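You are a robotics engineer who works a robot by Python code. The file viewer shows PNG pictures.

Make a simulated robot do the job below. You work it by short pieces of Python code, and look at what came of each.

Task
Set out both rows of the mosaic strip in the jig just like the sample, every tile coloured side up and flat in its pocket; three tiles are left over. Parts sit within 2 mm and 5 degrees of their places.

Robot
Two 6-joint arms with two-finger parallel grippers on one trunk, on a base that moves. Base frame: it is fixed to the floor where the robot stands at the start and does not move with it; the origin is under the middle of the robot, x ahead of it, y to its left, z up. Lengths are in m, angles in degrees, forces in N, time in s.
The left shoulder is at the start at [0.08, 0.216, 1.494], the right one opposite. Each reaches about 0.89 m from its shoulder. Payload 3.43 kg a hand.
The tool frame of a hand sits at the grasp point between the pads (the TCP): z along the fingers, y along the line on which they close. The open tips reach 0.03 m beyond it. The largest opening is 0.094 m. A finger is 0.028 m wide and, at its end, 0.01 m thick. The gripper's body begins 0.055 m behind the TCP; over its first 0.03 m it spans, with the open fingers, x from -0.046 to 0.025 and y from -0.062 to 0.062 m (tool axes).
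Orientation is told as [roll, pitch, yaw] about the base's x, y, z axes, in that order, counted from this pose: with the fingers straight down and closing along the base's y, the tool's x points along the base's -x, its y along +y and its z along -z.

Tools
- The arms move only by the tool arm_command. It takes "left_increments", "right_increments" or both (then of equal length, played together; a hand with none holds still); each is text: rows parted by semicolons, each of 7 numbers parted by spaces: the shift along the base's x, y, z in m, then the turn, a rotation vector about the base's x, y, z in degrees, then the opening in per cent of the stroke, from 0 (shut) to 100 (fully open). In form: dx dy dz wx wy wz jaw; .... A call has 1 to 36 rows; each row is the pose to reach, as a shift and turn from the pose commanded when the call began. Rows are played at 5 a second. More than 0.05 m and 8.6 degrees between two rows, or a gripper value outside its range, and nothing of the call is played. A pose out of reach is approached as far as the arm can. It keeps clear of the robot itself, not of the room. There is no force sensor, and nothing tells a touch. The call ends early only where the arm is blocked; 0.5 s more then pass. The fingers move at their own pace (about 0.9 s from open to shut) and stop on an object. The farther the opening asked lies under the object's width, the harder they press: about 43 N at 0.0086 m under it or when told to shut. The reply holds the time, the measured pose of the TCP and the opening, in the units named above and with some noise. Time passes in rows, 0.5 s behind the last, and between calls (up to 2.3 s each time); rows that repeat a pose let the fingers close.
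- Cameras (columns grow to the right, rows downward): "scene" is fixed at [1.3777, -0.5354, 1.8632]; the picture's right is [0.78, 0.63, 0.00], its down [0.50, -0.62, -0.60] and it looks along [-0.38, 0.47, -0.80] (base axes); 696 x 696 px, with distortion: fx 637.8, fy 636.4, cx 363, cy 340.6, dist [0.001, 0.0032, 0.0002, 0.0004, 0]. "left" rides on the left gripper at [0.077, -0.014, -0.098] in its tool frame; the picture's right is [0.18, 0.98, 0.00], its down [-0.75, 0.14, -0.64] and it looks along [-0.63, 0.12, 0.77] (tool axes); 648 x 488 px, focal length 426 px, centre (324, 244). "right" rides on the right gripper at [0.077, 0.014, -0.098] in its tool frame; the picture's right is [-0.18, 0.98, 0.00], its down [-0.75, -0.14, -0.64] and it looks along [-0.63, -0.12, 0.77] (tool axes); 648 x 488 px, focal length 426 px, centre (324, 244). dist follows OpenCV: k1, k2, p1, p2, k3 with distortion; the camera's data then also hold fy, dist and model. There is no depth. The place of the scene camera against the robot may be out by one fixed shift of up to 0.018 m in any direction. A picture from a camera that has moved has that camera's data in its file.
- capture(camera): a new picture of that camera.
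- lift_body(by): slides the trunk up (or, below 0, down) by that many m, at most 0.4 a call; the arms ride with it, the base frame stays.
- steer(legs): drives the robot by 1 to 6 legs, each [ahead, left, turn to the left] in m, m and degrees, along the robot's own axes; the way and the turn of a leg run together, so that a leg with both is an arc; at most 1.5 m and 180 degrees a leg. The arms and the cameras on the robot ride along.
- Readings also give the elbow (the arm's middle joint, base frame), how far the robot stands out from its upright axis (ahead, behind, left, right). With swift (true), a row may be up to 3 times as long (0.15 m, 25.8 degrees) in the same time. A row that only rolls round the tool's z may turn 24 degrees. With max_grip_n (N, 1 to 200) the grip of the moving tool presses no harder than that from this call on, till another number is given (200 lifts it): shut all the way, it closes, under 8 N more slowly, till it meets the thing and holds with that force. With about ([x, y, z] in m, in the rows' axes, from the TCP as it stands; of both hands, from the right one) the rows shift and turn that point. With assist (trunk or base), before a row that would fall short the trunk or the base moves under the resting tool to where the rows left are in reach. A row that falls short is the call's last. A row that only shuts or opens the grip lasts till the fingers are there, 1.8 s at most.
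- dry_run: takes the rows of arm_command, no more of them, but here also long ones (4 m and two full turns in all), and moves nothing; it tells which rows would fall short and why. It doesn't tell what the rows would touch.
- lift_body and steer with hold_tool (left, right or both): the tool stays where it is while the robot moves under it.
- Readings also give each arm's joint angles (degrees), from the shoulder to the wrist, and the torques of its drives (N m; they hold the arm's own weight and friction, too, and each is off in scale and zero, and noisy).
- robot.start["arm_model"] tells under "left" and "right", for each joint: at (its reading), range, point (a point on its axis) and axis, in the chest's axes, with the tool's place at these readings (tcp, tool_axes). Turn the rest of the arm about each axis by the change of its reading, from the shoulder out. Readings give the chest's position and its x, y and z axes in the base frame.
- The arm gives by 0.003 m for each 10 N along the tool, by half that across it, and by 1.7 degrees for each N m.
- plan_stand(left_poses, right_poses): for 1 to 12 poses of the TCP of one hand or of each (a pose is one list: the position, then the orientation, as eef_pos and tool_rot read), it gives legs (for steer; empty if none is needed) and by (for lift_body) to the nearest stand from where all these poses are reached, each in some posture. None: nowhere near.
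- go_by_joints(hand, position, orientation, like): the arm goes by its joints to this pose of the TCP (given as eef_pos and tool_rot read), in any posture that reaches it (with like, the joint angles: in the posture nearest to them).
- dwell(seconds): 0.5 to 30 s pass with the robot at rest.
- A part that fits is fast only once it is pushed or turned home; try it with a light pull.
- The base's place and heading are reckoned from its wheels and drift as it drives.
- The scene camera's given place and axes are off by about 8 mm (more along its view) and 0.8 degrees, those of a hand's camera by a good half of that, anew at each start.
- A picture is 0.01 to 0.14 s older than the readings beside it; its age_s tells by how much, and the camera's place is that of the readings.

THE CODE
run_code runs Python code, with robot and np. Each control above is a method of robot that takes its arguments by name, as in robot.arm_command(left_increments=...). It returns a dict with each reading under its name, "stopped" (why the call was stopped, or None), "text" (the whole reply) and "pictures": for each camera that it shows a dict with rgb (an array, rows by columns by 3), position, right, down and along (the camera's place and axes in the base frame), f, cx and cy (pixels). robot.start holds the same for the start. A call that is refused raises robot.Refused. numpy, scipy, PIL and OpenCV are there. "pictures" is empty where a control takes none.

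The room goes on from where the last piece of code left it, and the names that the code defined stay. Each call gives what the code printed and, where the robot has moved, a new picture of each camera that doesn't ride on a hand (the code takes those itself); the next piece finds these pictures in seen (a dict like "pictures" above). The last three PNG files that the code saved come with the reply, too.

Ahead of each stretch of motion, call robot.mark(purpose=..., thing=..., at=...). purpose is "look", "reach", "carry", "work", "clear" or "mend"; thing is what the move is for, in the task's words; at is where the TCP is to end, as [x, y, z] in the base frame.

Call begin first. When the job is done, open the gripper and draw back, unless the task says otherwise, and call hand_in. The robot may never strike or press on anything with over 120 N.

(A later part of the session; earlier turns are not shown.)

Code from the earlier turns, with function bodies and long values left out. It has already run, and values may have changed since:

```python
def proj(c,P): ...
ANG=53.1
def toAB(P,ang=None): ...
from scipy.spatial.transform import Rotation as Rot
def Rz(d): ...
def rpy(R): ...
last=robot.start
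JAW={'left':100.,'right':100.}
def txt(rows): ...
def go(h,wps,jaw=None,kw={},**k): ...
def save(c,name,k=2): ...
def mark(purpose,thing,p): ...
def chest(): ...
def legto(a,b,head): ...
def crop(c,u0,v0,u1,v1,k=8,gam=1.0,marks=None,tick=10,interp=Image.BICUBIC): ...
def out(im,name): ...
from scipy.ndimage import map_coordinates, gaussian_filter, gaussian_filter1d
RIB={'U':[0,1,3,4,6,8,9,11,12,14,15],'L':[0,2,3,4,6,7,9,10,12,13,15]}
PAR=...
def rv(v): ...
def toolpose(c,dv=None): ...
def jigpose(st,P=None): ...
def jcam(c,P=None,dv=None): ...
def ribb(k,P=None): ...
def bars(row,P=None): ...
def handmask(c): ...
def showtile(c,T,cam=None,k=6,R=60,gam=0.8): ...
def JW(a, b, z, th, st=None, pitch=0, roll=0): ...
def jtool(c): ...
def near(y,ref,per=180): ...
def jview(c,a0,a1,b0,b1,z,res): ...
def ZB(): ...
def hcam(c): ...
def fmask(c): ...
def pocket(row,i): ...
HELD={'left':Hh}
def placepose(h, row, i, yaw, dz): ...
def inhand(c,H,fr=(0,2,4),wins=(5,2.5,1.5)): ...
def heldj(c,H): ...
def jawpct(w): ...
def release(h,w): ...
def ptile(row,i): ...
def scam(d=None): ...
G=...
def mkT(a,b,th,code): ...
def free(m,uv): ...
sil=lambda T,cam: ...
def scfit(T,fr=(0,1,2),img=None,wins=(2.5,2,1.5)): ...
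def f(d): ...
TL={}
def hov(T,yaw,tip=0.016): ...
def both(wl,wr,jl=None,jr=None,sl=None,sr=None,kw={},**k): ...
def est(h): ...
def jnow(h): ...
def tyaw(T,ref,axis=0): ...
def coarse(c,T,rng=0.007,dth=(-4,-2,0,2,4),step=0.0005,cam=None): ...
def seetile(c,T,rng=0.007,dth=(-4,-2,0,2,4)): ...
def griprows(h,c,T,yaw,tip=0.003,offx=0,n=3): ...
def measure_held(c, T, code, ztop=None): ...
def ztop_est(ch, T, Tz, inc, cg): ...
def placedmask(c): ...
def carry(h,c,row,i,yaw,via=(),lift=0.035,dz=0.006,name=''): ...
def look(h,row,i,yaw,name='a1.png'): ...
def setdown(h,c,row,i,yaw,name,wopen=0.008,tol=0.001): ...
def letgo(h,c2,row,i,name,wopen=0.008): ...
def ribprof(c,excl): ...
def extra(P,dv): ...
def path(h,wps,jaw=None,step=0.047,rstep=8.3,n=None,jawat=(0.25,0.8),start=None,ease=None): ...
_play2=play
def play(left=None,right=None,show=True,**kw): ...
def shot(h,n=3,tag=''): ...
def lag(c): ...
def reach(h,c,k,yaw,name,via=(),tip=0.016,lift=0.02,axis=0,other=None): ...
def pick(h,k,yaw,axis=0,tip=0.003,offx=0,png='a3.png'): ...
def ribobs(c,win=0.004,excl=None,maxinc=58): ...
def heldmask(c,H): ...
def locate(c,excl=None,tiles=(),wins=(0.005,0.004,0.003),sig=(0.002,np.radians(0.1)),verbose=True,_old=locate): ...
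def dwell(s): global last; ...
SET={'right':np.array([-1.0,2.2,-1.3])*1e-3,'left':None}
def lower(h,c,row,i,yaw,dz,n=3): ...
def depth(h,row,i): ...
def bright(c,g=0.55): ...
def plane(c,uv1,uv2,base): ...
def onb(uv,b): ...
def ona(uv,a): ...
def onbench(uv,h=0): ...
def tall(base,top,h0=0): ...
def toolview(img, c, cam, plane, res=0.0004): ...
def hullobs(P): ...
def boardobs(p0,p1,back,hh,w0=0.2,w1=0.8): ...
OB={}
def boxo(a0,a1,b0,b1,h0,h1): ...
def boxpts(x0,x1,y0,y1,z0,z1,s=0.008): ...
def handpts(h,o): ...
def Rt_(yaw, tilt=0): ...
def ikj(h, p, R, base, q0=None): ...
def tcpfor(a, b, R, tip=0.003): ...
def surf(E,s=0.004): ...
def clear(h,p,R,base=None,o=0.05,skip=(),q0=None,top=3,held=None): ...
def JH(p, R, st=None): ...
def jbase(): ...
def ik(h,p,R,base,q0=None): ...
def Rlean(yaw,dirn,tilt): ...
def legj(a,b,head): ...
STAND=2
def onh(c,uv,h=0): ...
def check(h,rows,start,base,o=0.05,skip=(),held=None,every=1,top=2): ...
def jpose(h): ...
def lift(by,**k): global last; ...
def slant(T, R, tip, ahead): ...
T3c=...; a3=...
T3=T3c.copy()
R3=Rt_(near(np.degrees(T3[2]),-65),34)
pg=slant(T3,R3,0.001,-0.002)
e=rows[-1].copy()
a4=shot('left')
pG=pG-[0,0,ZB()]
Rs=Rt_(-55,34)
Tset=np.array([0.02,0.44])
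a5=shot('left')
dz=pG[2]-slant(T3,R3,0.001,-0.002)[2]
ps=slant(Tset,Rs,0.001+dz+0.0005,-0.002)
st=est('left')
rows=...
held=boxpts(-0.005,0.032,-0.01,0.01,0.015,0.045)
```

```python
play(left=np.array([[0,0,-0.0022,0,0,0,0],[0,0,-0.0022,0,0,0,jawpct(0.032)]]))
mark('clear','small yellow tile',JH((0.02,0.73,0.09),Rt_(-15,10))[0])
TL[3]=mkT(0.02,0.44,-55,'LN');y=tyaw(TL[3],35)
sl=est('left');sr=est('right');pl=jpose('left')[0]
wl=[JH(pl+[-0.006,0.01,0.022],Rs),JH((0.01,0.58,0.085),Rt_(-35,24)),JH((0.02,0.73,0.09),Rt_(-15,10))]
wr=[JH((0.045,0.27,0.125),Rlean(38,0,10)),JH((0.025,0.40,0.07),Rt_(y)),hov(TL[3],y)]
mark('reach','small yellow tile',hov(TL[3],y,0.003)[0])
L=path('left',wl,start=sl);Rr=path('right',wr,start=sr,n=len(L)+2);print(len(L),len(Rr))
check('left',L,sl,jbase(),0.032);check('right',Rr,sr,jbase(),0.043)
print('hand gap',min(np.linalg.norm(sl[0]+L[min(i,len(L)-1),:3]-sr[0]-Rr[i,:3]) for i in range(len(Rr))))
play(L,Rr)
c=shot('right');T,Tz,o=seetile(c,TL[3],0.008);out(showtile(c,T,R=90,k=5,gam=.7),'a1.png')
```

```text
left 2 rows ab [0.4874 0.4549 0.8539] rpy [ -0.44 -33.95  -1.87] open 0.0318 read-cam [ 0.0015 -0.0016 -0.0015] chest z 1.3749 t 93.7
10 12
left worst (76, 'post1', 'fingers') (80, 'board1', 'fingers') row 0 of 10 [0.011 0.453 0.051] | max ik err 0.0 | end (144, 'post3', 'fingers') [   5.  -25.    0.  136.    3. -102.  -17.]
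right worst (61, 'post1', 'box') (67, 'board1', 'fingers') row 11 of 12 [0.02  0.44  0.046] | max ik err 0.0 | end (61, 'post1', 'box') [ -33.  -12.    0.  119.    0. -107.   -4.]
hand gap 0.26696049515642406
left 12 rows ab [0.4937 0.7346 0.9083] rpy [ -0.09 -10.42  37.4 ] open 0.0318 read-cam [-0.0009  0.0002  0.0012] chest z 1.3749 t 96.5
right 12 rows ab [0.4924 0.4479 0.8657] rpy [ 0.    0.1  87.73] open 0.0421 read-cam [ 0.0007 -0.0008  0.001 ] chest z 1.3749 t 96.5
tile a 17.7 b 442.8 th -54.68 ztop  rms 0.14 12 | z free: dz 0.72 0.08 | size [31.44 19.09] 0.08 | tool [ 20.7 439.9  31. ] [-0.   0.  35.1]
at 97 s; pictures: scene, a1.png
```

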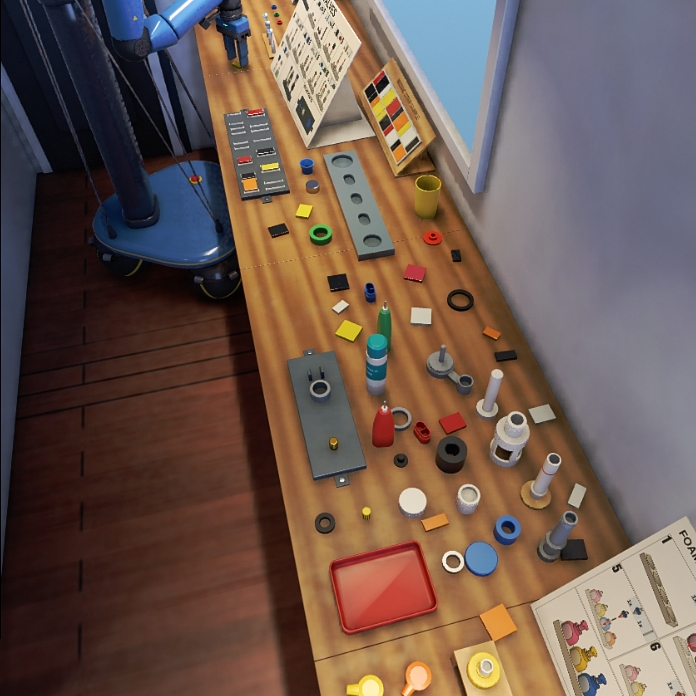

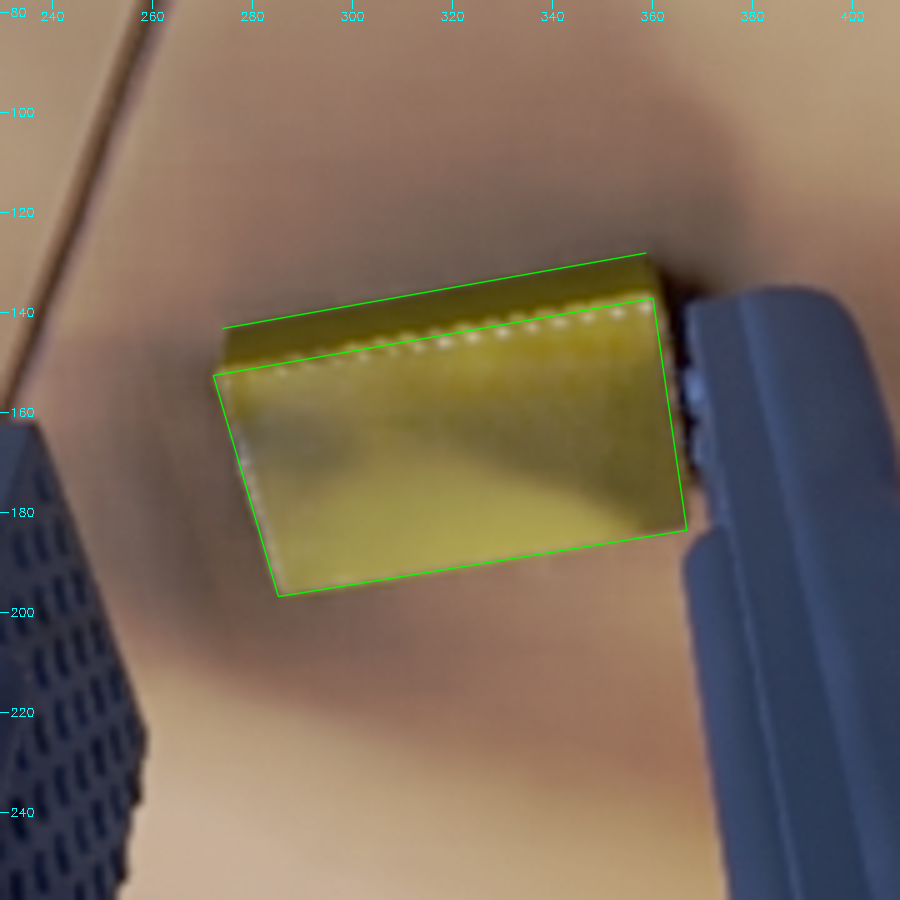

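```python
def register(c,excl=None,rng=0.02):
    # after a drive: find the jig anew in this picture and move the stand's frame onto it
    cam=jcam(c);g=gaussian_filter(c['rgb'].astype(float).mean(2),1);g=g-gaussian_filter(g,8);m=handmask(c)
    if excl is not None: m=m|excl
    g=np.clip(g,-10,25);g[m]=0;P=[]
    for row in 'UL':
        a0,a1=bars(row)
        for k in RIB[row]:
            b=ribb(k)
            if np.hypot(b-cam['position'][1],a0-cam['position'][0])>0.25 or (np.array([a0,b,0])-cam['position'])@cam['along']<0.05: continue
            P+=[[a,b,0] for a in np.linspace(a0,a1,8)]+[[a,b+s,0] for a in(a0,a1) for s in(-.004,-.003,-.002,.002,.003,.004)]
    P=np.array(P);d=np.arange(-rng,rng,0.0005);DA,DB=np.meshgrid(d,d,indexing='ij');D=np.stack([DA,DB,0*DA],-1).reshape(-1,1,3);best=(-1e9,)
    ctr=jtool(c)[0]*[1,1,0]
    for th in(-1.5,-0.75,0,0.75,1.5):
        Q=(P-ctr)@Rz(th).T+ctr;uv=proj(cam,Q[None]+D);s=map_coordinates(g,[uv[...,1],uv[...,0]],order=1,mode='constant').sum(1);k=s.argmax()
        if s[k]>best[0]: best=(s[k],th,D[k,0],np.sort(s[np.linalg.norm(D[:,0]-D[k,0],axis=1)>0.004])[-1])
    print('register',best)
    def shiftJ(Rm,t):
        o,Rj=jigpose(STAND);o2=o+Rj@t;R2=Rj@Rm;PAR['J%d'%STAND]=np.r_[toAB(o2),Rot.from_matrix(Rz(-ANG)@R2).as_rotvec()]
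    Rm=Rz(best[1]);shiftJ(Rm,ctr-Rm@ctr+best[2])
    locate(c,excl,sig=(0.004,np.radians(0.4)),verbose=False)
    p1,R1=jtool(c);c['dv'][:]=0;p0,R0=jtool(c);Rm=Rz(rpy(R0)[2]-rpy(R1)[2]);t=p0-Rm@p1;t[2]=0;shiftJ(Rm,t)
    print('stand',STAND,(PAR['J%d'%STAND]*1e3).round(1))
def look(h,row,i,yaw,name='a1.png',reg=False,_old=look):
    if reg:
        c=shot(h);register(c,heldmask(c,HELD[h]))
    return _old(h,row,i,yaw,name)
def carry(h,c,row,i,yaw,via=(),lift=0.035,dz=0.008,name='',_old=carry): return _old(h,c,row,i,yaw,via,lift,dz,name)
G[3]=(0,0,0,'LN');TL[3]=T
g=pick('right',3,35)
go('right',carry('right',g,'L',5,90,[JW(0.0,0.22,0.06,64)],name='small yellow tile'),start=toolpose(g))
c=look('right','L',5,90,reg=True);print('lag',lag(c))
```

```text
tile a 17.7 b 442.8 th -54.68 ztop  rms 0.14 12 | z free: dz 0.72 0.08 | size [31.44 19.1 ] 0.08 | tool [ 20.7 439.9  31. ] [-0.   0.  35.1]
lag [ 49.22 677.39   1.34]
right inc [-0.0042 -0.0009 -0.0131  0.0455  0.0044  0.1735 45.7447]
right 4 rows ab [0.4872 0.4501 0.8515] rpy [-0.03  0.26 87.71] open 0.0314 read-cam [0.0005 0.0002 0.0011] chest z 1.3749 t 98.8
lag [ 47.53 677.06   0.33]
height estimates [26.   24.99 25.28]
held a 1.3 b 0.0 th 1.18 ztop -25.42 size 18.98 x 31.44 x 7.36 rms 0.33 9 | free width 19.11 0.36 x 1.28 th 0.86 | tip over bottom 2.79
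right 14 rows ab [0.4423 0.0287 0.8766] rpy [  0.14  -0.29 141.52] open 0.0314 read-cam [-0.0002 -0.0019  0.0011] chest z 1.3749 t 101.9
register (np.float64(2248.930427969453), 0, array([-0.002 ,  0.0015, -0.    ]), np.float64(1029.1438910511101))
stand 2 [465.9   9.7 835.4  -0.5   0.9 -11.3]
locate 55 n 12 16 rms 0.19 dv [-0.03  0.01  1.11 -0.92 -0.14  0.29] sd [0.06 0.07 0.13] tool [-24.73  18.23  42.87] [ 0.12 -0.28 89.09]
in hand now dx -0.08 dth -0.58 rms 0.34 n 10 | bottom off centre [ 1.67 -2.8 ] z 10.09 yaw 0.27
lag [ 45.84 676.3    2.42]
at 102 s; pictures: scene, a3.png, a1.png
```

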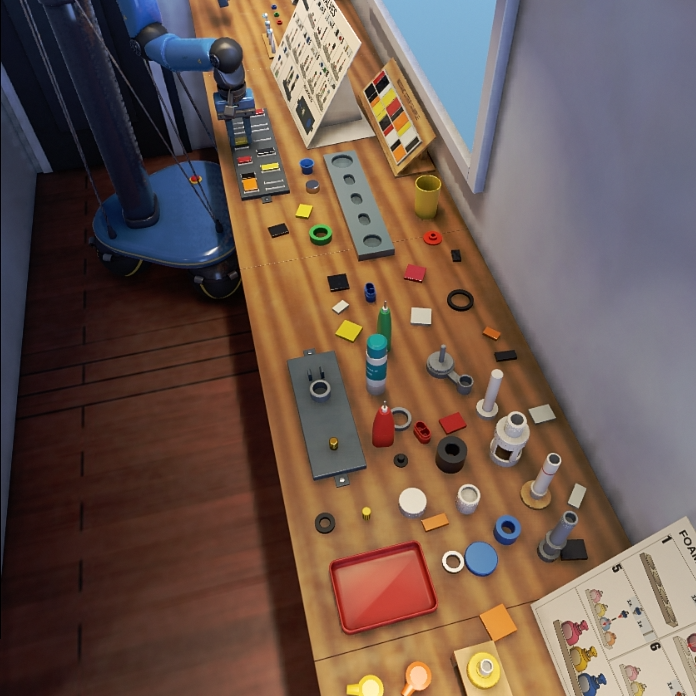

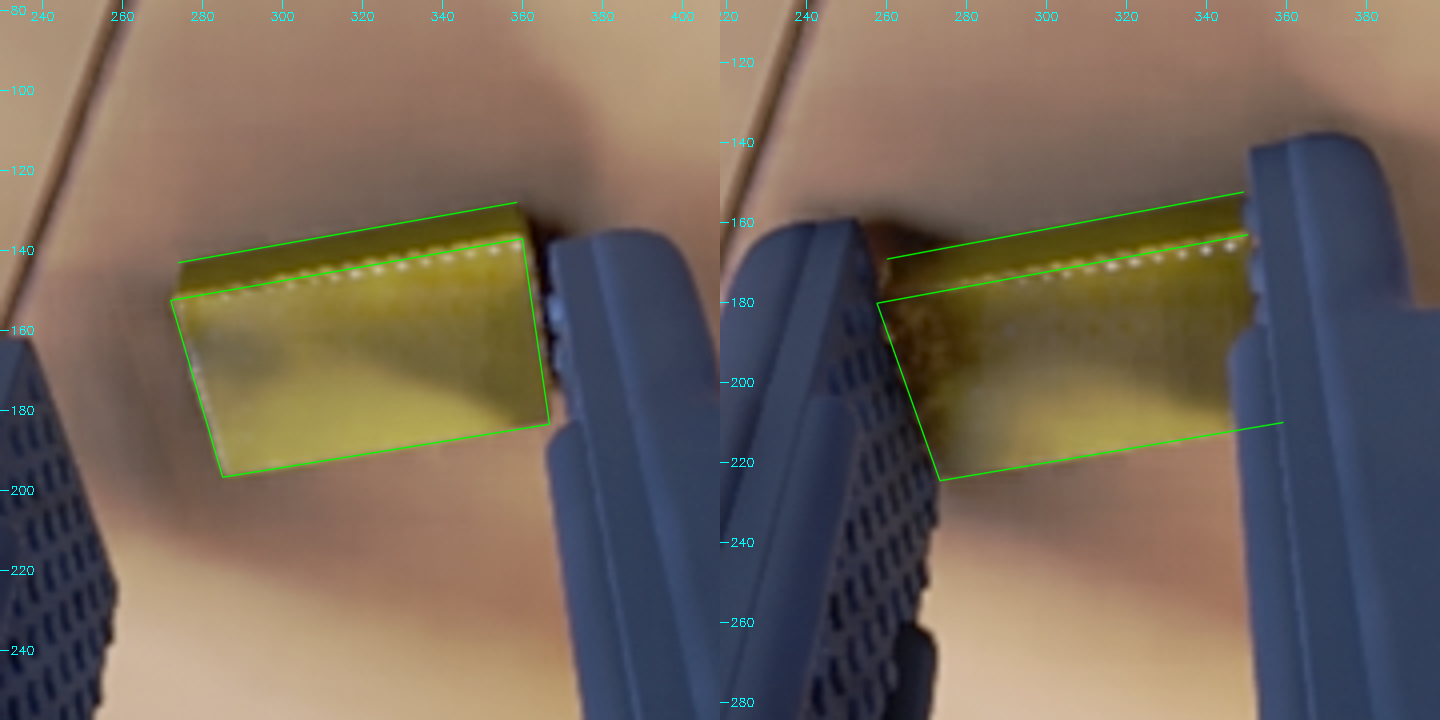

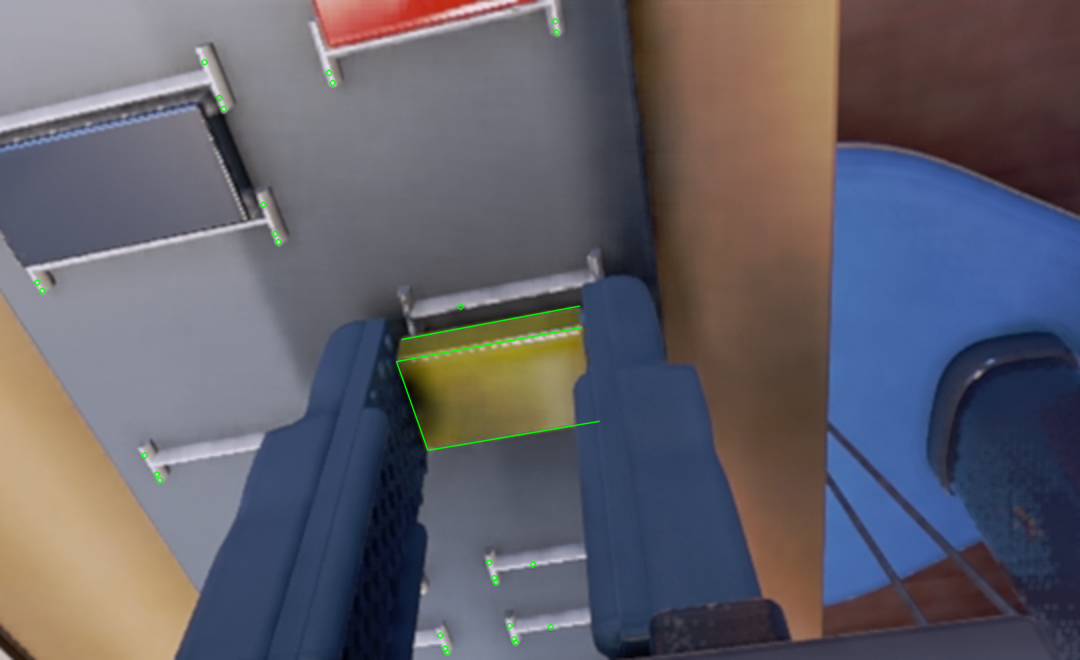

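```python
SET['right']=None;HELD['right'][2]=np.radians(0.4)
_mh=measure_held
def measure_held(c,T,code,ztop=None):
    H=_mh(c,T,code,ztop);H[2]=0.4*H[2]+0.6*np.radians(0.2 if c['hand']=='right' else 0.0);return H
c,ok=setdown('right',c,'L',5,90,'small yellow tile')
```

```text
inc [-0.0034  0.0004 -0.013  -0.0779 -0.2933  0.5098  0.    ]
right 3 rows ab [0.4388 0.0315 0.8654] rpy [ -0.3   -0.05 141.95] open 0.0314 read-cam [ 0.0019  0.0004 -0.0003] chest z 1.3757 t 102.6
locate 56 n 8 11 rms 0.19 dv [-0.18  0.84  0.46 -0.77 -0.33  0.12] sd [0.05 0.06 0.12] tool [-26.07  21.57  30.37] [-0.34 -0.04 89.5 ]
in hand now dx -0.41 dth -0.09 rms 0.96 n 9 | bottom off centre [0.58 0.4 ] z -2.42 yaw -0.1
right 1 rows ab [0.4405 0.032  0.8645] rpy [ -0.18  -0.11 141.87] open 0.0395 read-cam [ 0.0009 -0.0014  0.0006] chest z 1.3755 t 103.4
locate 57 n 13 12 rms 0.2 dv [ 0.27  0.86  0.2  -2.13  0.16  1.71] sd [0.05 0.06 0.11] tool [-25.09  21.54  29.63] [-0.13 -0.07 89.52]
set: off [0.13 0.32] 0.38 rms 0.19 8
at 103 s; pictures: scene, a1.png, a2.png
```

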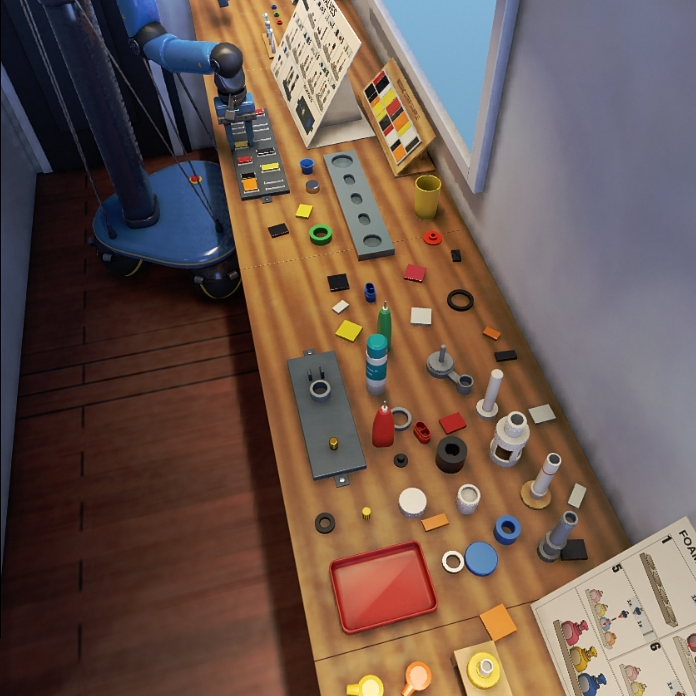

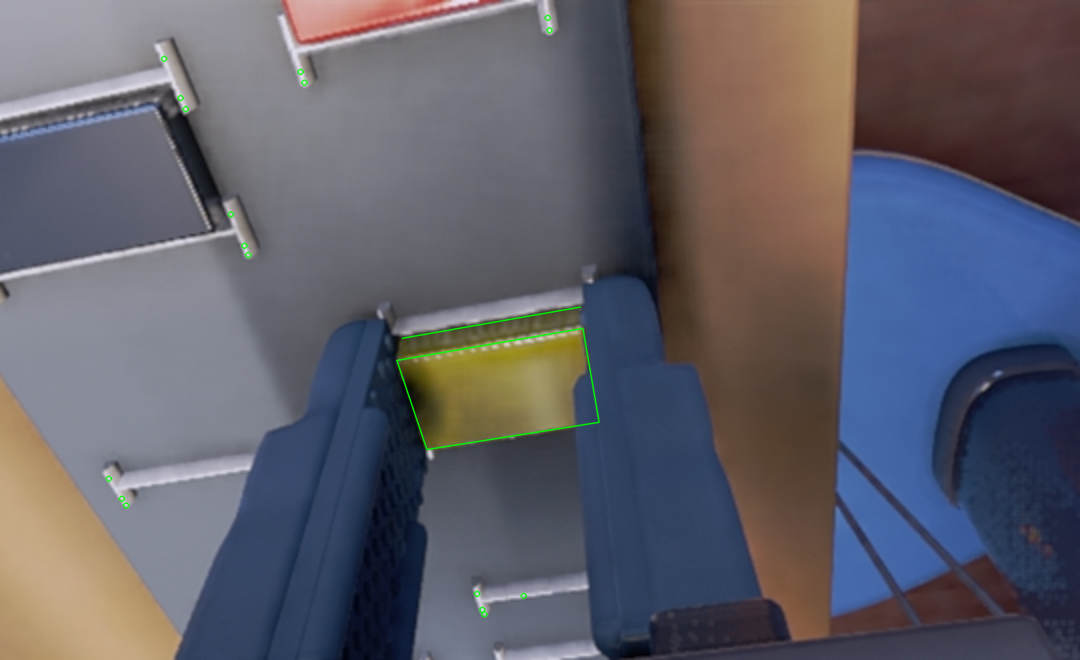

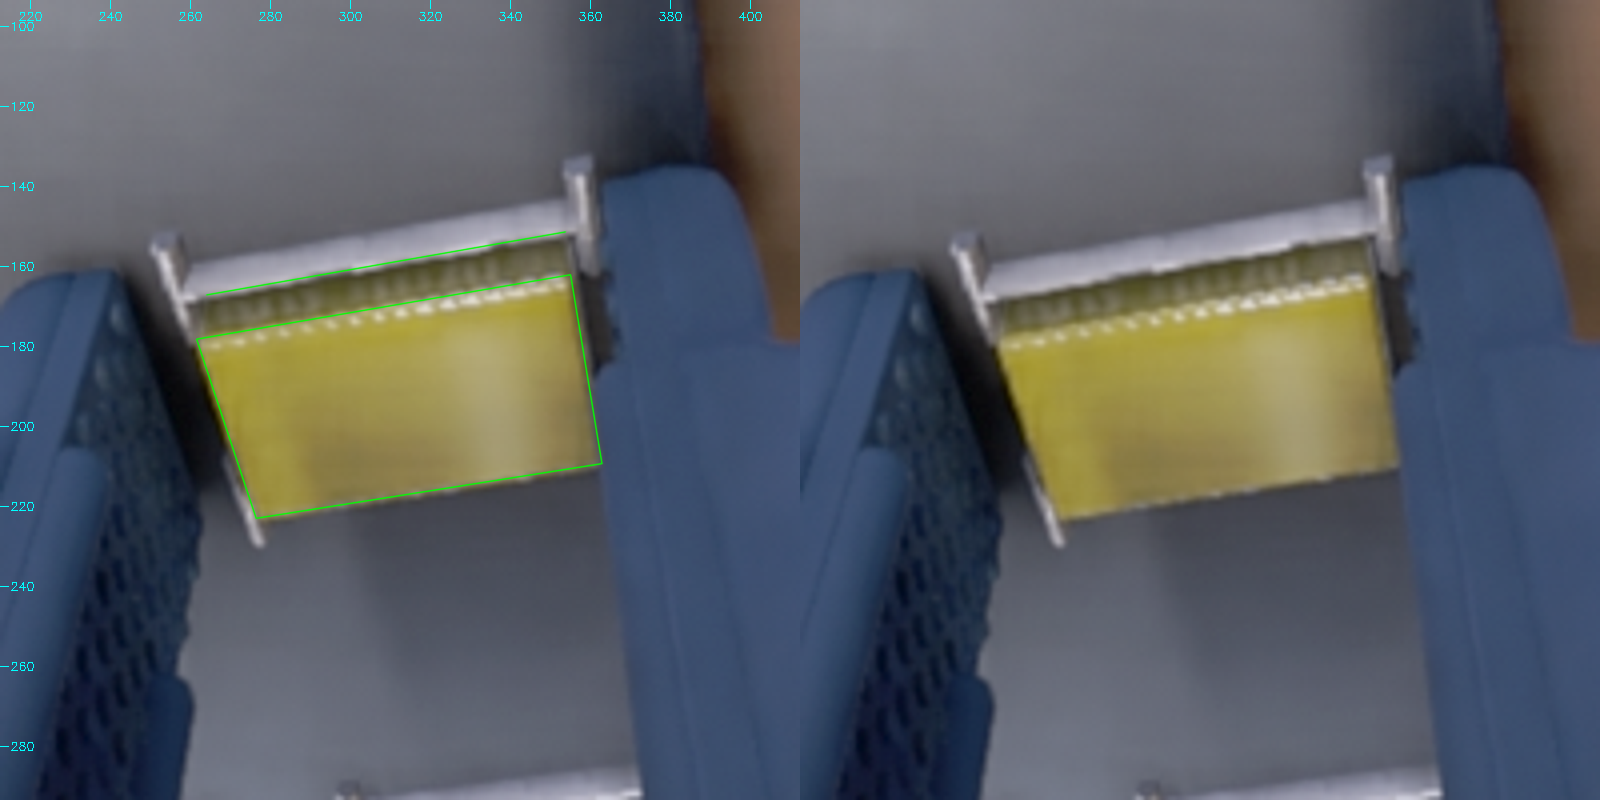

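```python
cL5=c
OB['wall']=boxo(0.446,0.6,-3,3,-1,2)
def gpose(T,axis,ref,tilt,tip=0.002,back=0.0):
    y=tyaw(T,ref,axis);R=Rt_(y,tilt);f=np.array([np.cos(np.radians(y)),np.sin(np.radians(y))])
    return tcpfor(*(T[:2]-f*back),R,tip),R,y
bB=(-0.29,-0.265,0,0.47)
for k,axis,ref in[(15,0,-12),(16,0,43),(16,1,-47),(17,0,84),(17,1,-6),(14,0,72),(14,1,-18),(13,0,61),(13,1,-29)]:
    for tilt in((0,6,10) if k>14 else (0,)):
        p,R,y=gpose(TL[k],axis,ref,tilt);print(k,axis,round(y),tilt,*clear('right',p,R,bB,TL[k][4+axis]+0.011))
for row,i,y,t in[('L',2,90,0),('L',2,90,8),('L',3,90,8),('U',10,0,8),('U',10,90,0),('U',9,90,0),('U',5,90,0),('L',6,90,0)]:
    q=pocket(row,i);R=Rt_(y,t);print(row,i,*clear('right',tcpfor(*q,R,0.03),R,bB))
```

```text
15 0 -12 0 [(8, 'jamb', 'forearm'), (10, 'wall', 'box'), (12, 'sill', 'body')] [  1.  44.   0.  53.  -0. -97.  11.] 0.0
15 0 -12 6 [(18, 'jamb', 'body'), (18, 'sill', 'body'), (19, 'wall', 'box')] [  1.  39.   0.  63.  -1. -95.  11.] 0.0
15 0 -12 10 [(25, 'wall', 'box'), (26, 'jamb', 'body'), (26, 'sill', 'body')] [  0.  36.   0.  68.  -2. -94.  11.] 0.0
16 0 43 0 [(10, 'wall', 'body'), (61, 'pin', 'cam'), (86, 'green', 'elbow')] [ 22.  62.   0.  17.  -0. -79. -65.] 0.0
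16 0 43 6 [(17, 'wall', 'body'), (48, 'pin', 'cam'), (55, 'green', 'elbow')] [ 24.  55.   0.  32.   6. -85. -67.] 0.0
16 0 43 10 [(21, 'wall', 'body'), (40, 'pin', 'cam'), (44, 'green', 'elbow')] [ 25.  52.   0.  37.   9. -85. -69.] 0.0
16 1 -47 0 [(9, 'wall', 'body'), (77, 'pinbase', 'fingers'), (78, 'pin', 'body')] [ 22.  62.   0.  17.  -0. -79.  25.] 0.0
16 1 -47 6 [(15, 'wall', 'body'), (51, 'green', 'elbow'), (75, 'pin', 'body')] [ 21.  50.   0.  41.  -3. -86.  26.] 0.0
16 1 -47 10 [(19, 'wall', 'body'), (46, 'green', 'elbow'), (74, 'pin', 'body')] [ 20.  46.   0.  49.  -4. -86.  27.] 0.0
17 0 84 0 [(4, 'wall', 'body'), (32, 'whitepost', 'cam'), (59, 'pinside', 'fingers')] [  27.   65.    0.   12.   -0.  -73. -111.] 0.0203
17 0 84 6 [(5, 'wall', 'body'), (24, 'whitepost', 'cam'), (58, 'pinside', 'fingers')] [  28.   65.    0.   12.    6.  -74. -114.] 0.0263
17 0 84 10 [(6, 'wall', 'body'), (21, 'whitepost', 'cam'), (57, 'pinside', 'fingers')] [  30.   65.    0.   12.    9.  -75. -116.] 0.0309
17 1 -6 0 [(7, 'wall', 'box'), (59, 'pin', 'cam'), (65, 'whitepost', 'body')] [ 27.  65.   0.  12.  -0. -73. -21.] 0.0202
17 1 -6 6 [(16, 'wall', 'box'), (46, 'pin', 'cam'), (59, 'whitepost', 'body')] [ 27.  64.   0.  12.   2. -70. -22.] 0.0046
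17 1 -6 10 [(23, 'wall', 'box'), (37, 'pin', 'cam'), (54, 'green', 'elbow')] [ 28.  56.   0.  29.   4. -76. -23.] 0.0
14 0 71 0 [(19, 'green', 'cam'), (51, 'bluecap', 'fingers'), (69, 'pin', 'cam')] [  19.   25.    0.   86.   -0. -111.  -90.] 0.0
14 1 -19 0 [(43, 'green', 'body'), (61, 'pinbase', 'fingers'), (73, 'pin', 'body')] [  19.   25.    0.   86.   -0. -111.   -0.] 0.0
13 0 61 0 [(70, 'bluecap', 'fingers'), (87, 'jamb', 'body'), (87, 'sill', 'body')] [   5.   25.    0.   86.   -0. -111.  -66.] 0.0
13 1 -29 0 [(63, 'bluecap', 'fingers'), (93, 'jamb', 'box'), (93, 'sill', 'box')] [   5.   25.    0.   86.   -0. -111.   24.] 0.0
L 2 [(120, 'wedge1', 'fingers'), (121, 'board1', 'fingers'), (190, 'bench', 'arm')] [-73.  50.   0.  47.   0. -97. -17.] 0.0
L 2 [(122, 'wedge1', 'fingers'), (123, 'board1', 'fingers'), (165, 'bench', 'arm')] [-72.  42.   0.  61.   3. -96. -18.] 0.0
L 3 [(123, 'wedge1', 'fingers'), (124, 'board1', 'fingers'), (153, 'bench', 'arm')] [-71.  38.   0.  68.   3. -99. -18.] 0.0
U 10 [(62, 'bluefun', 'fingers'), (84, 'bench', 'arm'), (107, 'board1', 'fingers')] [ -57.    8.    0.  114.   -8. -115.   53.] 0.012
U 10 [(48, 'bluefun', 'fingers'), (81, 'bench', 'arm'), (118, 'board1', 'body')] [ -53.    9.    0.  112.    0. -115.  -37.] 0.0246
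U 9 [(38, 'bluefun', 'fingers'), (84, 'bench', 'arm'), (86, 'board1', 'fingers')] [ -56.   14.    0.  105.    0. -115.  -34.] 0.0197
U 5 [(77, 'board1', 'fingers'), (80, 'wedge1', 'fingers'), (102, 'bluefun', 'fingers')] [ -64.   35.    0.   75.    0. -110.  -26.] 0.0
L 6 [(118, 'bench', 'arm'), (121, 'bluefun', 'fingers'), (128, 'board1', 'fingers')] [ -69.   28.    0.   87.    0. -115.  -21.] 0.0
at 103 s; pictures: none, as the robot has not moved
```

```python
bB=(-0.288,-0.308,25,0.52)
for k,axis,ref,back in[(15,0,-12,0.006),(16,0,43,0.006),(17,1,-6,0.009),(14,1,-18,0),(13,0,61,0),(5,1,9,0),(4,1,63,0)]:
    p,R,y=gpose(TL[k],axis,ref,0,0.003,back);print(k,axis,round(y),*clear('right',p,R,bB,TL[k][4+axis]+0.011))
for row,i,y in[('L',2,90),('L',3,90),('U',10,0),('U',9,90),('U',5,90),('L',6,90),('L',4,90)]:
    q=pocket(row,i);R=Rt_(y);print(row,i,*clear('right',tcpfor(*q,R,0.027),R,bB))
def drivecheck(poses,b0,b1,o={},held={},n=12,skip=()):
    # poses: hand -> (p,R) in the jig frame at base b0; constant-twist way to b1
    th=np.radians(b1[2]-b0[2]);d=Rz(-b0[2])[:2,:2]@(np.array(b1[:2])-b0[:2])
    if abs(th)>1e-4: d=Rz(-np.degrees(th)/2)[:2,:2]@d*(th/2)/np.sin(th/2)
    for h,(p,R) in poses.items():
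        w=[];q=None
        for t in np.linspace(0,1,n):
            a=th*t;dd=d*t if abs(a)<1e-4 else Rz(np.degrees(a)/2)[:2,:2]@d*t*np.sin(a/2)/(a/2)
            xy=np.array(b0[:2])+Rz(b0[2])[:2,:2]@dd;Rr=Rz(np.degrees(a));pp=Rr@(np.array(p)-[b0[0],b0[1],0])+[*xy,0]
            res,q,e=clear(h,pp,Rr@R,(*xy,b0[2]+np.degrees(a),b0[3]),o.get(h,0.05),skip,q,1,held.get(h));w.append((res[0],round(t,2),pp.round(3),xy.round(3),e))
        print(h,min(w,key=lambda x:x[0][0]),'end',w[-1][0],w[-1][2],'max base a',max(x[3][0] for x in w))
bn=jbase();print(bn)
rdy=(np.array([0.015,0.135,0.125]),Rlean(-15,-36,14))
print(clear('right',*rdy,bn));drivecheck({'right':rdy,'left':jpose('left')},bn,bB)
```

```text
15 0 -12 [(12, 'jamb', 'forearm'), (13, 'sill', 'body'), (15, 'wall', 'box')] [  27.   25.    0.   77.   -0. -102.    9.] 0.0
16 0 43 [(14, 'wall', 'body'), (45, 'green', 'elbow'), (58, 'pin', 'cam')] [ 52.  37.   0.  57.  -0. -94. -70.] 0.0
17 1 -6 [(16, 'wall', 'box'), (51, 'green', 'elbow'), (55, 'pin', 'cam')] [ 56.  44.   0.  44.  -0. -88. -26.] 0.0
14 1 -19 [(43, 'green', 'body'), (61, 'pinbase', 'fingers'), (73, 'pin', 'body')] [  49.   11.    0.   97.   -0. -109.   -6.] 0.0
13 0 61 [(70, 'bluecap', 'fingers'), (87, 'jamb', 'body'), (87, 'sill', 'body')] [  32.   10.    0.   99.   -0. -109.  -68.] 0.0
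5 1 9 [(121, 'bench', 'arm'), (171, 'bluefun', 'body'), (233, 'board1', 'body')] [ -24.  -22.    0.  131.    0. -109.   40.] 0.0
4 1 64 [(108, 'bench', 'arm'), (111, 'bluefun', 'box'), (191, 'board1', 'box')] [ -20.   -8.    0.  119.    0. -111.  -19.] 0.0
L 2 [(119, 'board1', 'fingers'), (119, 'wedge1', 'fingers'), (197, 'bench', 'arm')] [-55.  42.   0.  52.   0. -94. -10.] 0.0
L 3 [(120, 'wedge1', 'fingers'), (121, 'board1', 'fingers'), (182, 'bench', 'arm')] [-55.  37.   0.  61.   0. -98. -10.] 0.0
U 10 [(61, 'bluefun', 'fingers'), (103, 'board1', 'fingers'), (105, 'bench', 'arm')] [ -38.    1.    0.  114.    0. -115.   63.] 0.0008
U 9 [(38, 'bluefun', 'fingers'), (86, 'board1', 'fingers'), (109, 'bench', 'arm')] [ -41.    6.    0.  108.    0. -115.  -24.] 0.0
U 5 [(76, 'board1', 'fingers'), (80, 'wedge1', 'fingers'), (101, 'bluefun', 'fingers')] [ -47.   26.    0.   80.    0. -106.  -18.] 0.0
L 6 [(120, 'bluefun', 'fingers'), (126, 'wedge1', 'fingers'), (127, 'board1', 'fingers')] [ -53.   20.    0.   90.    0. -109.  -12.] 0.0
L 4 [(122, 'wedge1', 'fingers'), (123, 'board1', 'fingers'), (164, 'bench', 'arm')] [ -54.   31.    0.   72.    0. -103.  -11.] 0.0
(np.float64(-0.29189097008407194), np.float64(0.5128557399596095), np.float64(-1.7370208302085501), np.float64(0.5555707893233756))
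([(122, 'board1', 'fingers'), (122, 'wedge1', 'fingers'), (185, 'bench', 'arm')], array([  32.,  -15.,    0.,  135.,   -1., -106.,  -19.]), np.float64(0.0))
right ((57, 'bluecap', 'fingers'), np.float64(1.0), array([ 0.156, -0.507,  0.125]), array([-0.288, -0.308]), np.float64(0.0)) end (57, 'bluecap', 'fingers') [ 0.156 -0.507  0.125] max base a -0.288
left ((124, 'post3', 'fingers'), np.float64(0.09), array([-0.005,  0.665,  0.089]), array([-0.307,  0.439]), np.float64(0.0)) end (211, 'bluefun', 'fingers') [-0.106  0.022  0.089] max base a -0.288
at 103 s; pictures: none, as the robot has not moved
```

```python
import inspect
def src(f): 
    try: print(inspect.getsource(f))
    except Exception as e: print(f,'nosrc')
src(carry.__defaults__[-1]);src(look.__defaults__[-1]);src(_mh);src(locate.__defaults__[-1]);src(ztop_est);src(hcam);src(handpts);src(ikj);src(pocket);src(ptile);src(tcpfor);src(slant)
```

```text
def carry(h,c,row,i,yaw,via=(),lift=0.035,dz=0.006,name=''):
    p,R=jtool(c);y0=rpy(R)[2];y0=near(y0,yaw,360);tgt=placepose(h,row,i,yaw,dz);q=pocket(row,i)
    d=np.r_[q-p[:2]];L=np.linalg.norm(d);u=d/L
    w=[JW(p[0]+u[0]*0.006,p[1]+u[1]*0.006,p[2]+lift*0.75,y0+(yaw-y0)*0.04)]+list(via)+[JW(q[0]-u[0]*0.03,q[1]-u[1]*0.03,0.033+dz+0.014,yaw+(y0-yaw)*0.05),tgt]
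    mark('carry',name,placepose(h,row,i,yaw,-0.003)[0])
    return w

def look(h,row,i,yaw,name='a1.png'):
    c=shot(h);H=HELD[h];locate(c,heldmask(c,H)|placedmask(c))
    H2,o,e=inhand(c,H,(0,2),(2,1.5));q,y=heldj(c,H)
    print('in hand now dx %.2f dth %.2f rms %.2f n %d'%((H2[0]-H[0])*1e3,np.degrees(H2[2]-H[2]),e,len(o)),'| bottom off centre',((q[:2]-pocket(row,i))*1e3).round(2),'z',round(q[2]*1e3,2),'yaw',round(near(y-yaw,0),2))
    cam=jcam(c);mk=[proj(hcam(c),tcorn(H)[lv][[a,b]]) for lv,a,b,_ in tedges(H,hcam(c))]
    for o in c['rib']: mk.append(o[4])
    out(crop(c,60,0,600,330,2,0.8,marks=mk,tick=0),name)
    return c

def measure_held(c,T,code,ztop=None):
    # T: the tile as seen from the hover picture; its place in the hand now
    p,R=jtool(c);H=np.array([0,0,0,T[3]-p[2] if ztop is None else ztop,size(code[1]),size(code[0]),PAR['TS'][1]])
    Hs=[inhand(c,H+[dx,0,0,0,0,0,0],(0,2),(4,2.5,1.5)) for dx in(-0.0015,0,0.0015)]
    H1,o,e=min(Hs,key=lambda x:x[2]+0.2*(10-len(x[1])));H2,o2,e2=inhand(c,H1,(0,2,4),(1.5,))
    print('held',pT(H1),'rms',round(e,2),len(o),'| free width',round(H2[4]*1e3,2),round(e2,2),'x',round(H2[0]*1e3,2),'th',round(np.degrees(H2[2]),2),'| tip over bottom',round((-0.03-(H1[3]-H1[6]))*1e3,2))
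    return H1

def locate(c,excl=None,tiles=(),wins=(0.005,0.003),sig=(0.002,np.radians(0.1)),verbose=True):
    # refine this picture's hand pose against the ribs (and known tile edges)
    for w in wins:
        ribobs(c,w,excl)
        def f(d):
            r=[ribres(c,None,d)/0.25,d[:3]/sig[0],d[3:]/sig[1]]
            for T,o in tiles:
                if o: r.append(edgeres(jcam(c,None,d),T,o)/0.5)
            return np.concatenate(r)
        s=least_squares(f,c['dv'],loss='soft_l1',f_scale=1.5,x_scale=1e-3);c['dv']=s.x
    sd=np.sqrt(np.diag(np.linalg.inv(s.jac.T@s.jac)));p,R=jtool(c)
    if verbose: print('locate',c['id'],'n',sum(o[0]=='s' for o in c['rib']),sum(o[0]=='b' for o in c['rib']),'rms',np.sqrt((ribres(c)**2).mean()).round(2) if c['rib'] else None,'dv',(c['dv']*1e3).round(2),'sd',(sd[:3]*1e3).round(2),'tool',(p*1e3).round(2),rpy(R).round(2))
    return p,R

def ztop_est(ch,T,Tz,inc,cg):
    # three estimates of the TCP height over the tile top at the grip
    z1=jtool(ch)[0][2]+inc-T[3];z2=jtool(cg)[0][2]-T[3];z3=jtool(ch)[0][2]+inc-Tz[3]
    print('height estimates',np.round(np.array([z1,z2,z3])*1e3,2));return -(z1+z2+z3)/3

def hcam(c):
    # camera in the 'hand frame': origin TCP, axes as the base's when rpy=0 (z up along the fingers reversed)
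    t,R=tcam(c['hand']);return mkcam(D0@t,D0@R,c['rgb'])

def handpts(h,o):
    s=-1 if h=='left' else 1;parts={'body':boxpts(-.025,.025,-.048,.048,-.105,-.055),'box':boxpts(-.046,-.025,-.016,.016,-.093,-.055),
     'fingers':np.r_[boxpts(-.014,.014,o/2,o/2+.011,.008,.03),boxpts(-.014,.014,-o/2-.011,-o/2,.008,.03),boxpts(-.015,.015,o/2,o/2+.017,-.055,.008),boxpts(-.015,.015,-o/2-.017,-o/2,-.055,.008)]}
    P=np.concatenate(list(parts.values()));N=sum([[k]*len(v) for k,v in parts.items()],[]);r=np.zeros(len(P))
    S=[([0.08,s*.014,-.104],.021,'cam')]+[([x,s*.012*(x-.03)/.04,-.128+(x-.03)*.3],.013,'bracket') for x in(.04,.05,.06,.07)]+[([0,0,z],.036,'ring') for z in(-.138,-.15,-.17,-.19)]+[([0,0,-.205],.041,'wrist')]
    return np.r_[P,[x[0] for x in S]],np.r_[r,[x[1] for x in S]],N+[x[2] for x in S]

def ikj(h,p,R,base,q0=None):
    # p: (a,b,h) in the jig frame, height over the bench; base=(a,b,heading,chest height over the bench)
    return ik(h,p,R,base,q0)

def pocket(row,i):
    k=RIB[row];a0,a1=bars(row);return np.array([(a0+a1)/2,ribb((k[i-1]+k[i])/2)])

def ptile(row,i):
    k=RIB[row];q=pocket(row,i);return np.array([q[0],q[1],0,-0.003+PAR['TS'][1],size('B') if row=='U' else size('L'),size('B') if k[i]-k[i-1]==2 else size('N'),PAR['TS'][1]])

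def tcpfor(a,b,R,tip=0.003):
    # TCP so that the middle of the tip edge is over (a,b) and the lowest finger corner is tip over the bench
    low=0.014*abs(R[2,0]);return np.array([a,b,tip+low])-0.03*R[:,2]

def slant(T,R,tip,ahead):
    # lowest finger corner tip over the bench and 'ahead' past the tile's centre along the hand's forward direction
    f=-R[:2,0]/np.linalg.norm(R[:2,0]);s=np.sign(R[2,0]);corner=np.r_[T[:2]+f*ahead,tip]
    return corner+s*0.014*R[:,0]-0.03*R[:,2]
at 103 s; pictures: none, as the robot has not moved
```

```python
print(rdy,bB,jbase(),jpose('left'),jpose('right'),JAW,sep='\n')
print(last['left_joints'] if 'left_joints' in last else last.keys())
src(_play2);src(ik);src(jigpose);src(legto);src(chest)
c=robot.capture(camera='scene');rgb=c['pictures']['scene']['rgb']
from PIL import Image
Image.fromarray(rgb).resize((1392,1392),Image.LANCZOS).save('a1.png')
```

```text
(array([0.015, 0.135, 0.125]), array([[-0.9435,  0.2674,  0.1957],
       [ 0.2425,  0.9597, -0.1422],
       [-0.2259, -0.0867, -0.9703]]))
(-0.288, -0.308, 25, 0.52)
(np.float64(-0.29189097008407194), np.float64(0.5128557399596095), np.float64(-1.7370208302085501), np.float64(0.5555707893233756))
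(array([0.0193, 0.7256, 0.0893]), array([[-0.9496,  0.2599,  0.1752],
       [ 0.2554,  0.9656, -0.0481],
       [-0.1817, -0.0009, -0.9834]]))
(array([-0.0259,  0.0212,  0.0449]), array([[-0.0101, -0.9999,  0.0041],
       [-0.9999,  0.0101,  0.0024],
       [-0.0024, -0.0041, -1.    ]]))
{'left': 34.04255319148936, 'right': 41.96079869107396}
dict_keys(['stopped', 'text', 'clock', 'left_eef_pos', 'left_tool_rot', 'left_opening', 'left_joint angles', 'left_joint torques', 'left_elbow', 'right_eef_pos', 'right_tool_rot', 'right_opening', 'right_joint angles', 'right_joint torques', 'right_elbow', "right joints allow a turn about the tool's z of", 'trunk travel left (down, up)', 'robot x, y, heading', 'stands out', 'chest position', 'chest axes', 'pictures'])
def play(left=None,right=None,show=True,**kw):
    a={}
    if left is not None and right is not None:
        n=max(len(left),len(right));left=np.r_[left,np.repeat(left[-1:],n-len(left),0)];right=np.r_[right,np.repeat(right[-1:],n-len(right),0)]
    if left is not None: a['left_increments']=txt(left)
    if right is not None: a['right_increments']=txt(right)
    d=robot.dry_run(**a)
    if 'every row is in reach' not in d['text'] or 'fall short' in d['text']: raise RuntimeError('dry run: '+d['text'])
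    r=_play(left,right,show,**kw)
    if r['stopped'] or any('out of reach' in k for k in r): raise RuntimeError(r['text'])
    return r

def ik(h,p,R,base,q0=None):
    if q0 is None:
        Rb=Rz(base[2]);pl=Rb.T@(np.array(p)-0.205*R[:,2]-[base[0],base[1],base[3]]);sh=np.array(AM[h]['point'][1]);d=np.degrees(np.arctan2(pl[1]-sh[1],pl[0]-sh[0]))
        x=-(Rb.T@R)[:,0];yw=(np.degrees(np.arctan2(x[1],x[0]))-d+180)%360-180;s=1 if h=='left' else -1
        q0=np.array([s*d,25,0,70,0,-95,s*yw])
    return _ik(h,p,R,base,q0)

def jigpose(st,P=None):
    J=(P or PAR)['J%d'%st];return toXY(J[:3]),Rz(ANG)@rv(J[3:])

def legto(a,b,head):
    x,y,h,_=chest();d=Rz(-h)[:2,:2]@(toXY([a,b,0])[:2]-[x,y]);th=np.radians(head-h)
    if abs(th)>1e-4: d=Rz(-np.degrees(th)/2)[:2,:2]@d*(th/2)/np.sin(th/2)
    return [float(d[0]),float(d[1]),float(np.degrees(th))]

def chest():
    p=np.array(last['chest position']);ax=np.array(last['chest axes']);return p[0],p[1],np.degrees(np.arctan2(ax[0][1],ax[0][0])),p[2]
at 103 s; pictures: a1.png
```

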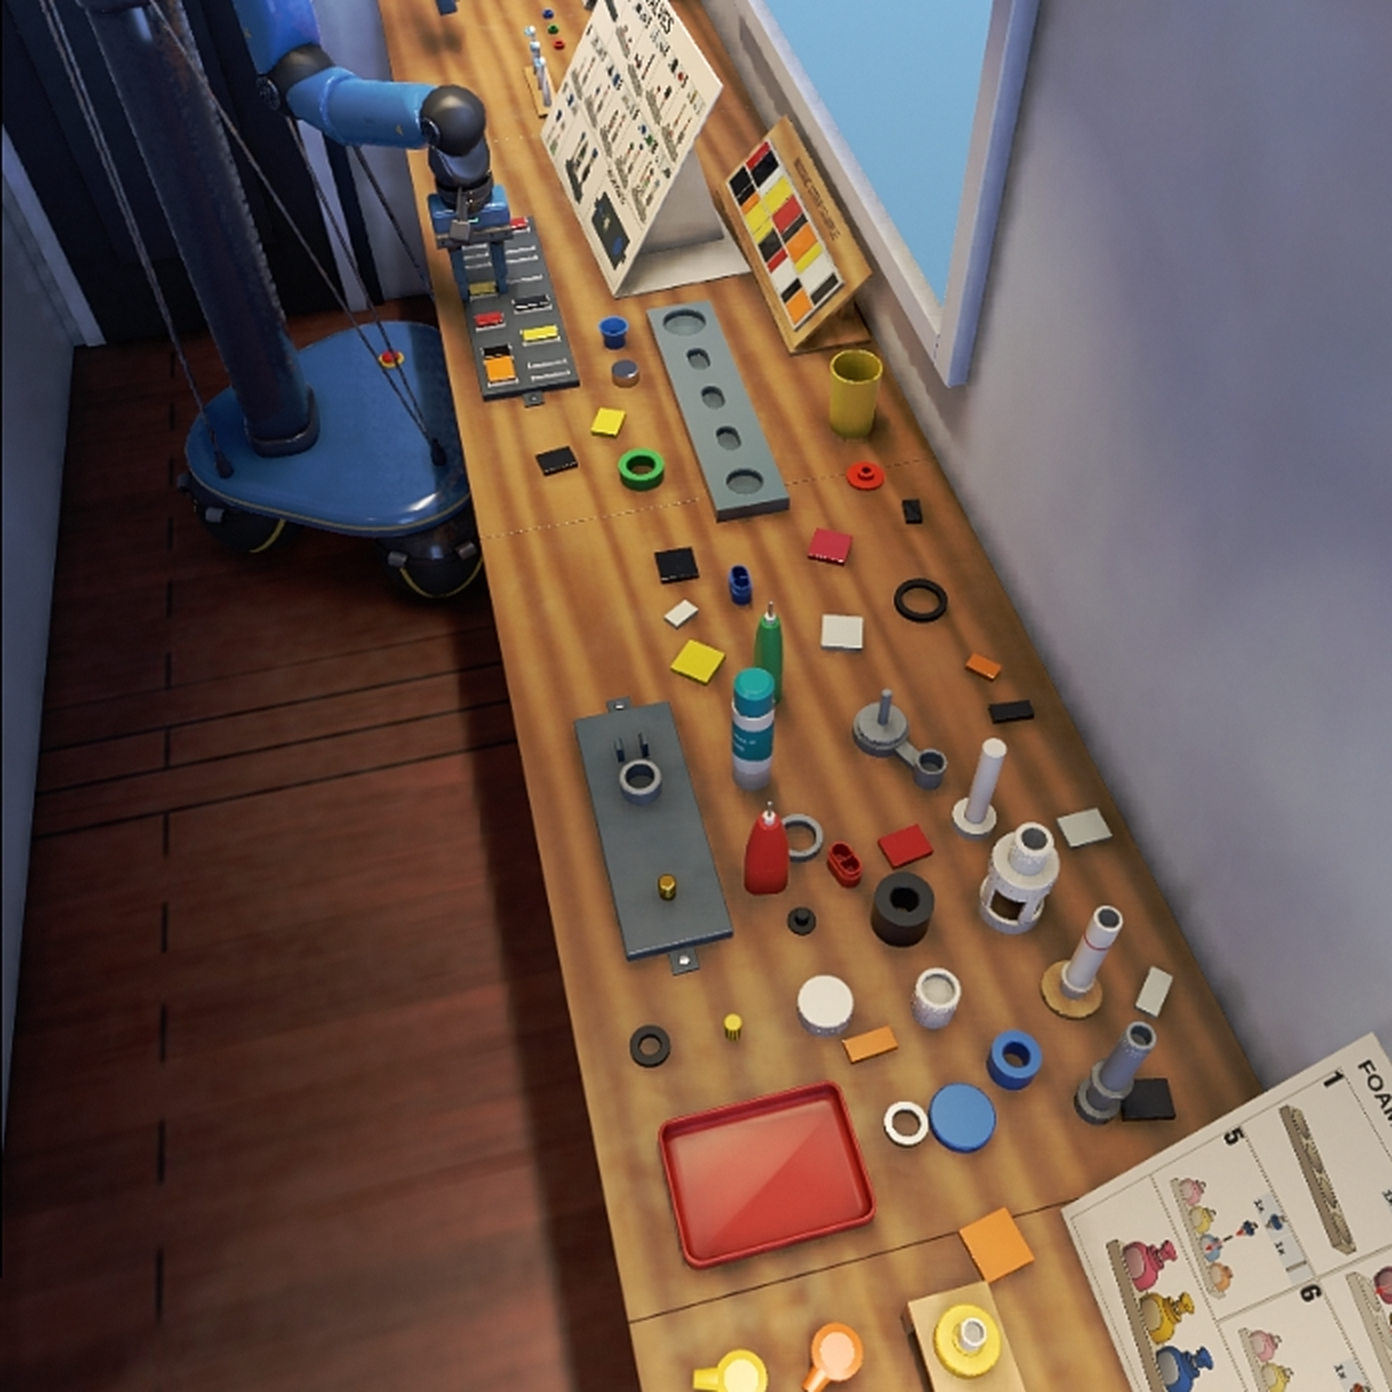

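```python
p,R=jtool(cL5)
w=[JW(p[0],p[1],p[2]+0.028,90),JW(p[0]+0.012,p[1]+0.04,p[2]+0.062,55),JH(*rdy)]
rows=path('right',w,jawpct(0.0425),start=toolpose(cL5))
check('right',rows,toolpose(cL5),jbase(),0.04)
print(rows[:4].round(4),len(rows))
mark('clear','yellow tile',JH(*rdy)[0])
play(right=rows)
drivecheck({h:jpose(h) for h in('left','right')},jbase(),bB)
print(jbase(),legj(*bB[:3]))
```

```text
right worst (123, 'board1', 'fingers') (124, 'wedge1', 'fingers') row 14 of 16 [0.015 0.134 0.125] | max ik err 0.0096 | end (123, 'board1', 'fingers') [  32.  -15.    0.  135.   -1. -106.  -19.]
[[  0.       0.       0.0237  -0.1117   0.0184   0.3612  41.9608]
 [ -0.0013   0.0018   0.0382  -0.1489   0.0261  -5.2858  41.9608]
 [ -0.0064   0.0088   0.0487  -0.1483   0.0282 -13.5317  41.9608]
 [ -0.0138   0.0188   0.0555  -0.1472   0.0303 -21.7775  41.9608]] 16
Traceback (most recent call last):
  File "code76", line 7, in <module>
    play(right=rows)
    ~~~~^^^^^^^^^^^^
  File "code42", line 25, in play
    r=_play2(left,right,show,**kw)
  File "code11", line 10, in play
    if 'every row is in reach' not in d['text'] or 'fall short' in d['text']: raise RuntimeError('dry run: '+d['text'])
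                                                                              ^^^^^^^^^^^^^^^^^^^^^^^^^^^^^^^^^^^^^^^^^
RuntimeError: dry run: right hand would fall short: row 4, 5, 6, 7, 8 (row 4: joint 5 at its end (1 is at the shoulder); short by 0.016 m and 8.0 degrees; another posture of the arm reaches the last pose; with assist the robot looks for a place from which the rows are in reach)
at 103 s; pictures: scene
```

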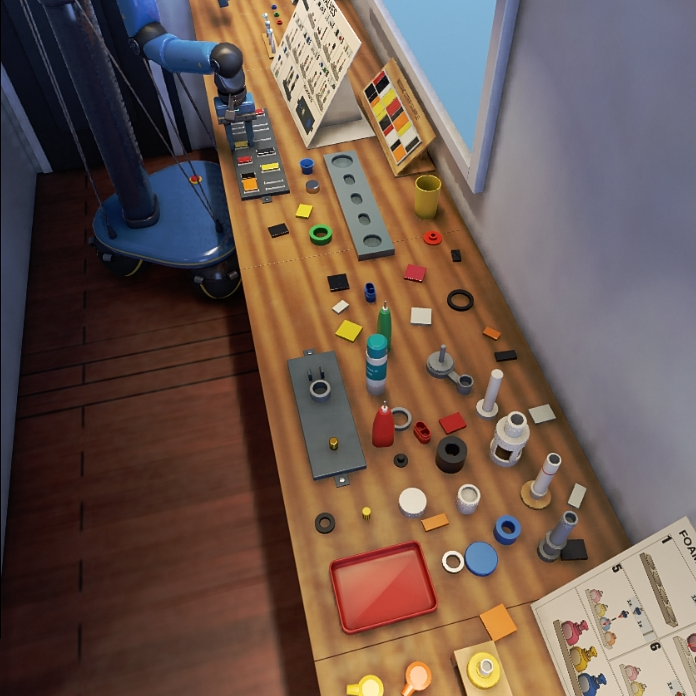

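```python
print(last['right_joint angles'])
def qs(h,rows,start,base):
    oo,Rj=jigpose(STAND);q=None;Q=[]
    for r in rows:
        p=Rj.T@(start[0]+r[:3]-oo)-[0,0,ZB()];R=Rj.T@rv(np.radians(r[3:6]))@start[1]
        q,e,J=ikj(h,p,R,base,q);Q.append(np.r_[p*1e3,q,e*1e3])
    return np.array(Q).round(0).astype(int)
w=[JW(p[0],p[1],p[2]+0.022,90),JH((p[0]+0.012,p[1]+0.03,0.092),Rlean(58,-50,9)),JH(*rdy)]
rows=path('right',w,jawpct(0.0425),start=toolpose(cL5))
print(qs('right',rows,toolpose(cL5),jbase()))
print(robot.dry_run(right_increments=txt(rows))['text'])
```

```text
[53.3, -2.5, 0.0, 109.6, 0.2, -107.1, -144.5]
[[ -25   22   67   53   -2    0  113    0 -111 -145    0]
 [ -24   24   76   53   -3    0  115    1 -111 -138    0]
 [ -21   31   83   52   -4    0  118    1 -110 -129    0]
 [ -18   40   87   50   -6    0  121    1 -109 -120    0]
 [ -14   50   91   48   -8    0  123    0 -107 -110    0]
 [ -11   58   96   47   -9    0  125    0 -107 -101    0]
 [  -8   66  100   46   -9    0  126    1 -107  -91    0]
 [  -5   75  105   45  -10    0  128    1 -108  -81    0]
 [  -1   84  109   43  -11    0  129    1 -108  -72    0]
 [   2   93  113   42  -12    0  130    1 -108  -62    0]
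 [   5  103  116   40  -13    0  132    1 -107  -52    0]
 [   8  113  120   38  -13    0  133    1 -107  -42    0]
 [  11  123  122   35  -14    0  134    0 -107  -32    0]
 [  14  130  124   33  -15    0  135    0 -106  -24    0]
 [  15  134  125   32  -15    0  135    0 -106  -20    0]
 [  15  135  125   32  -15    0  135   -1 -106  -19    0]]
every row is in reach
at 103 s; pictures: scene
```

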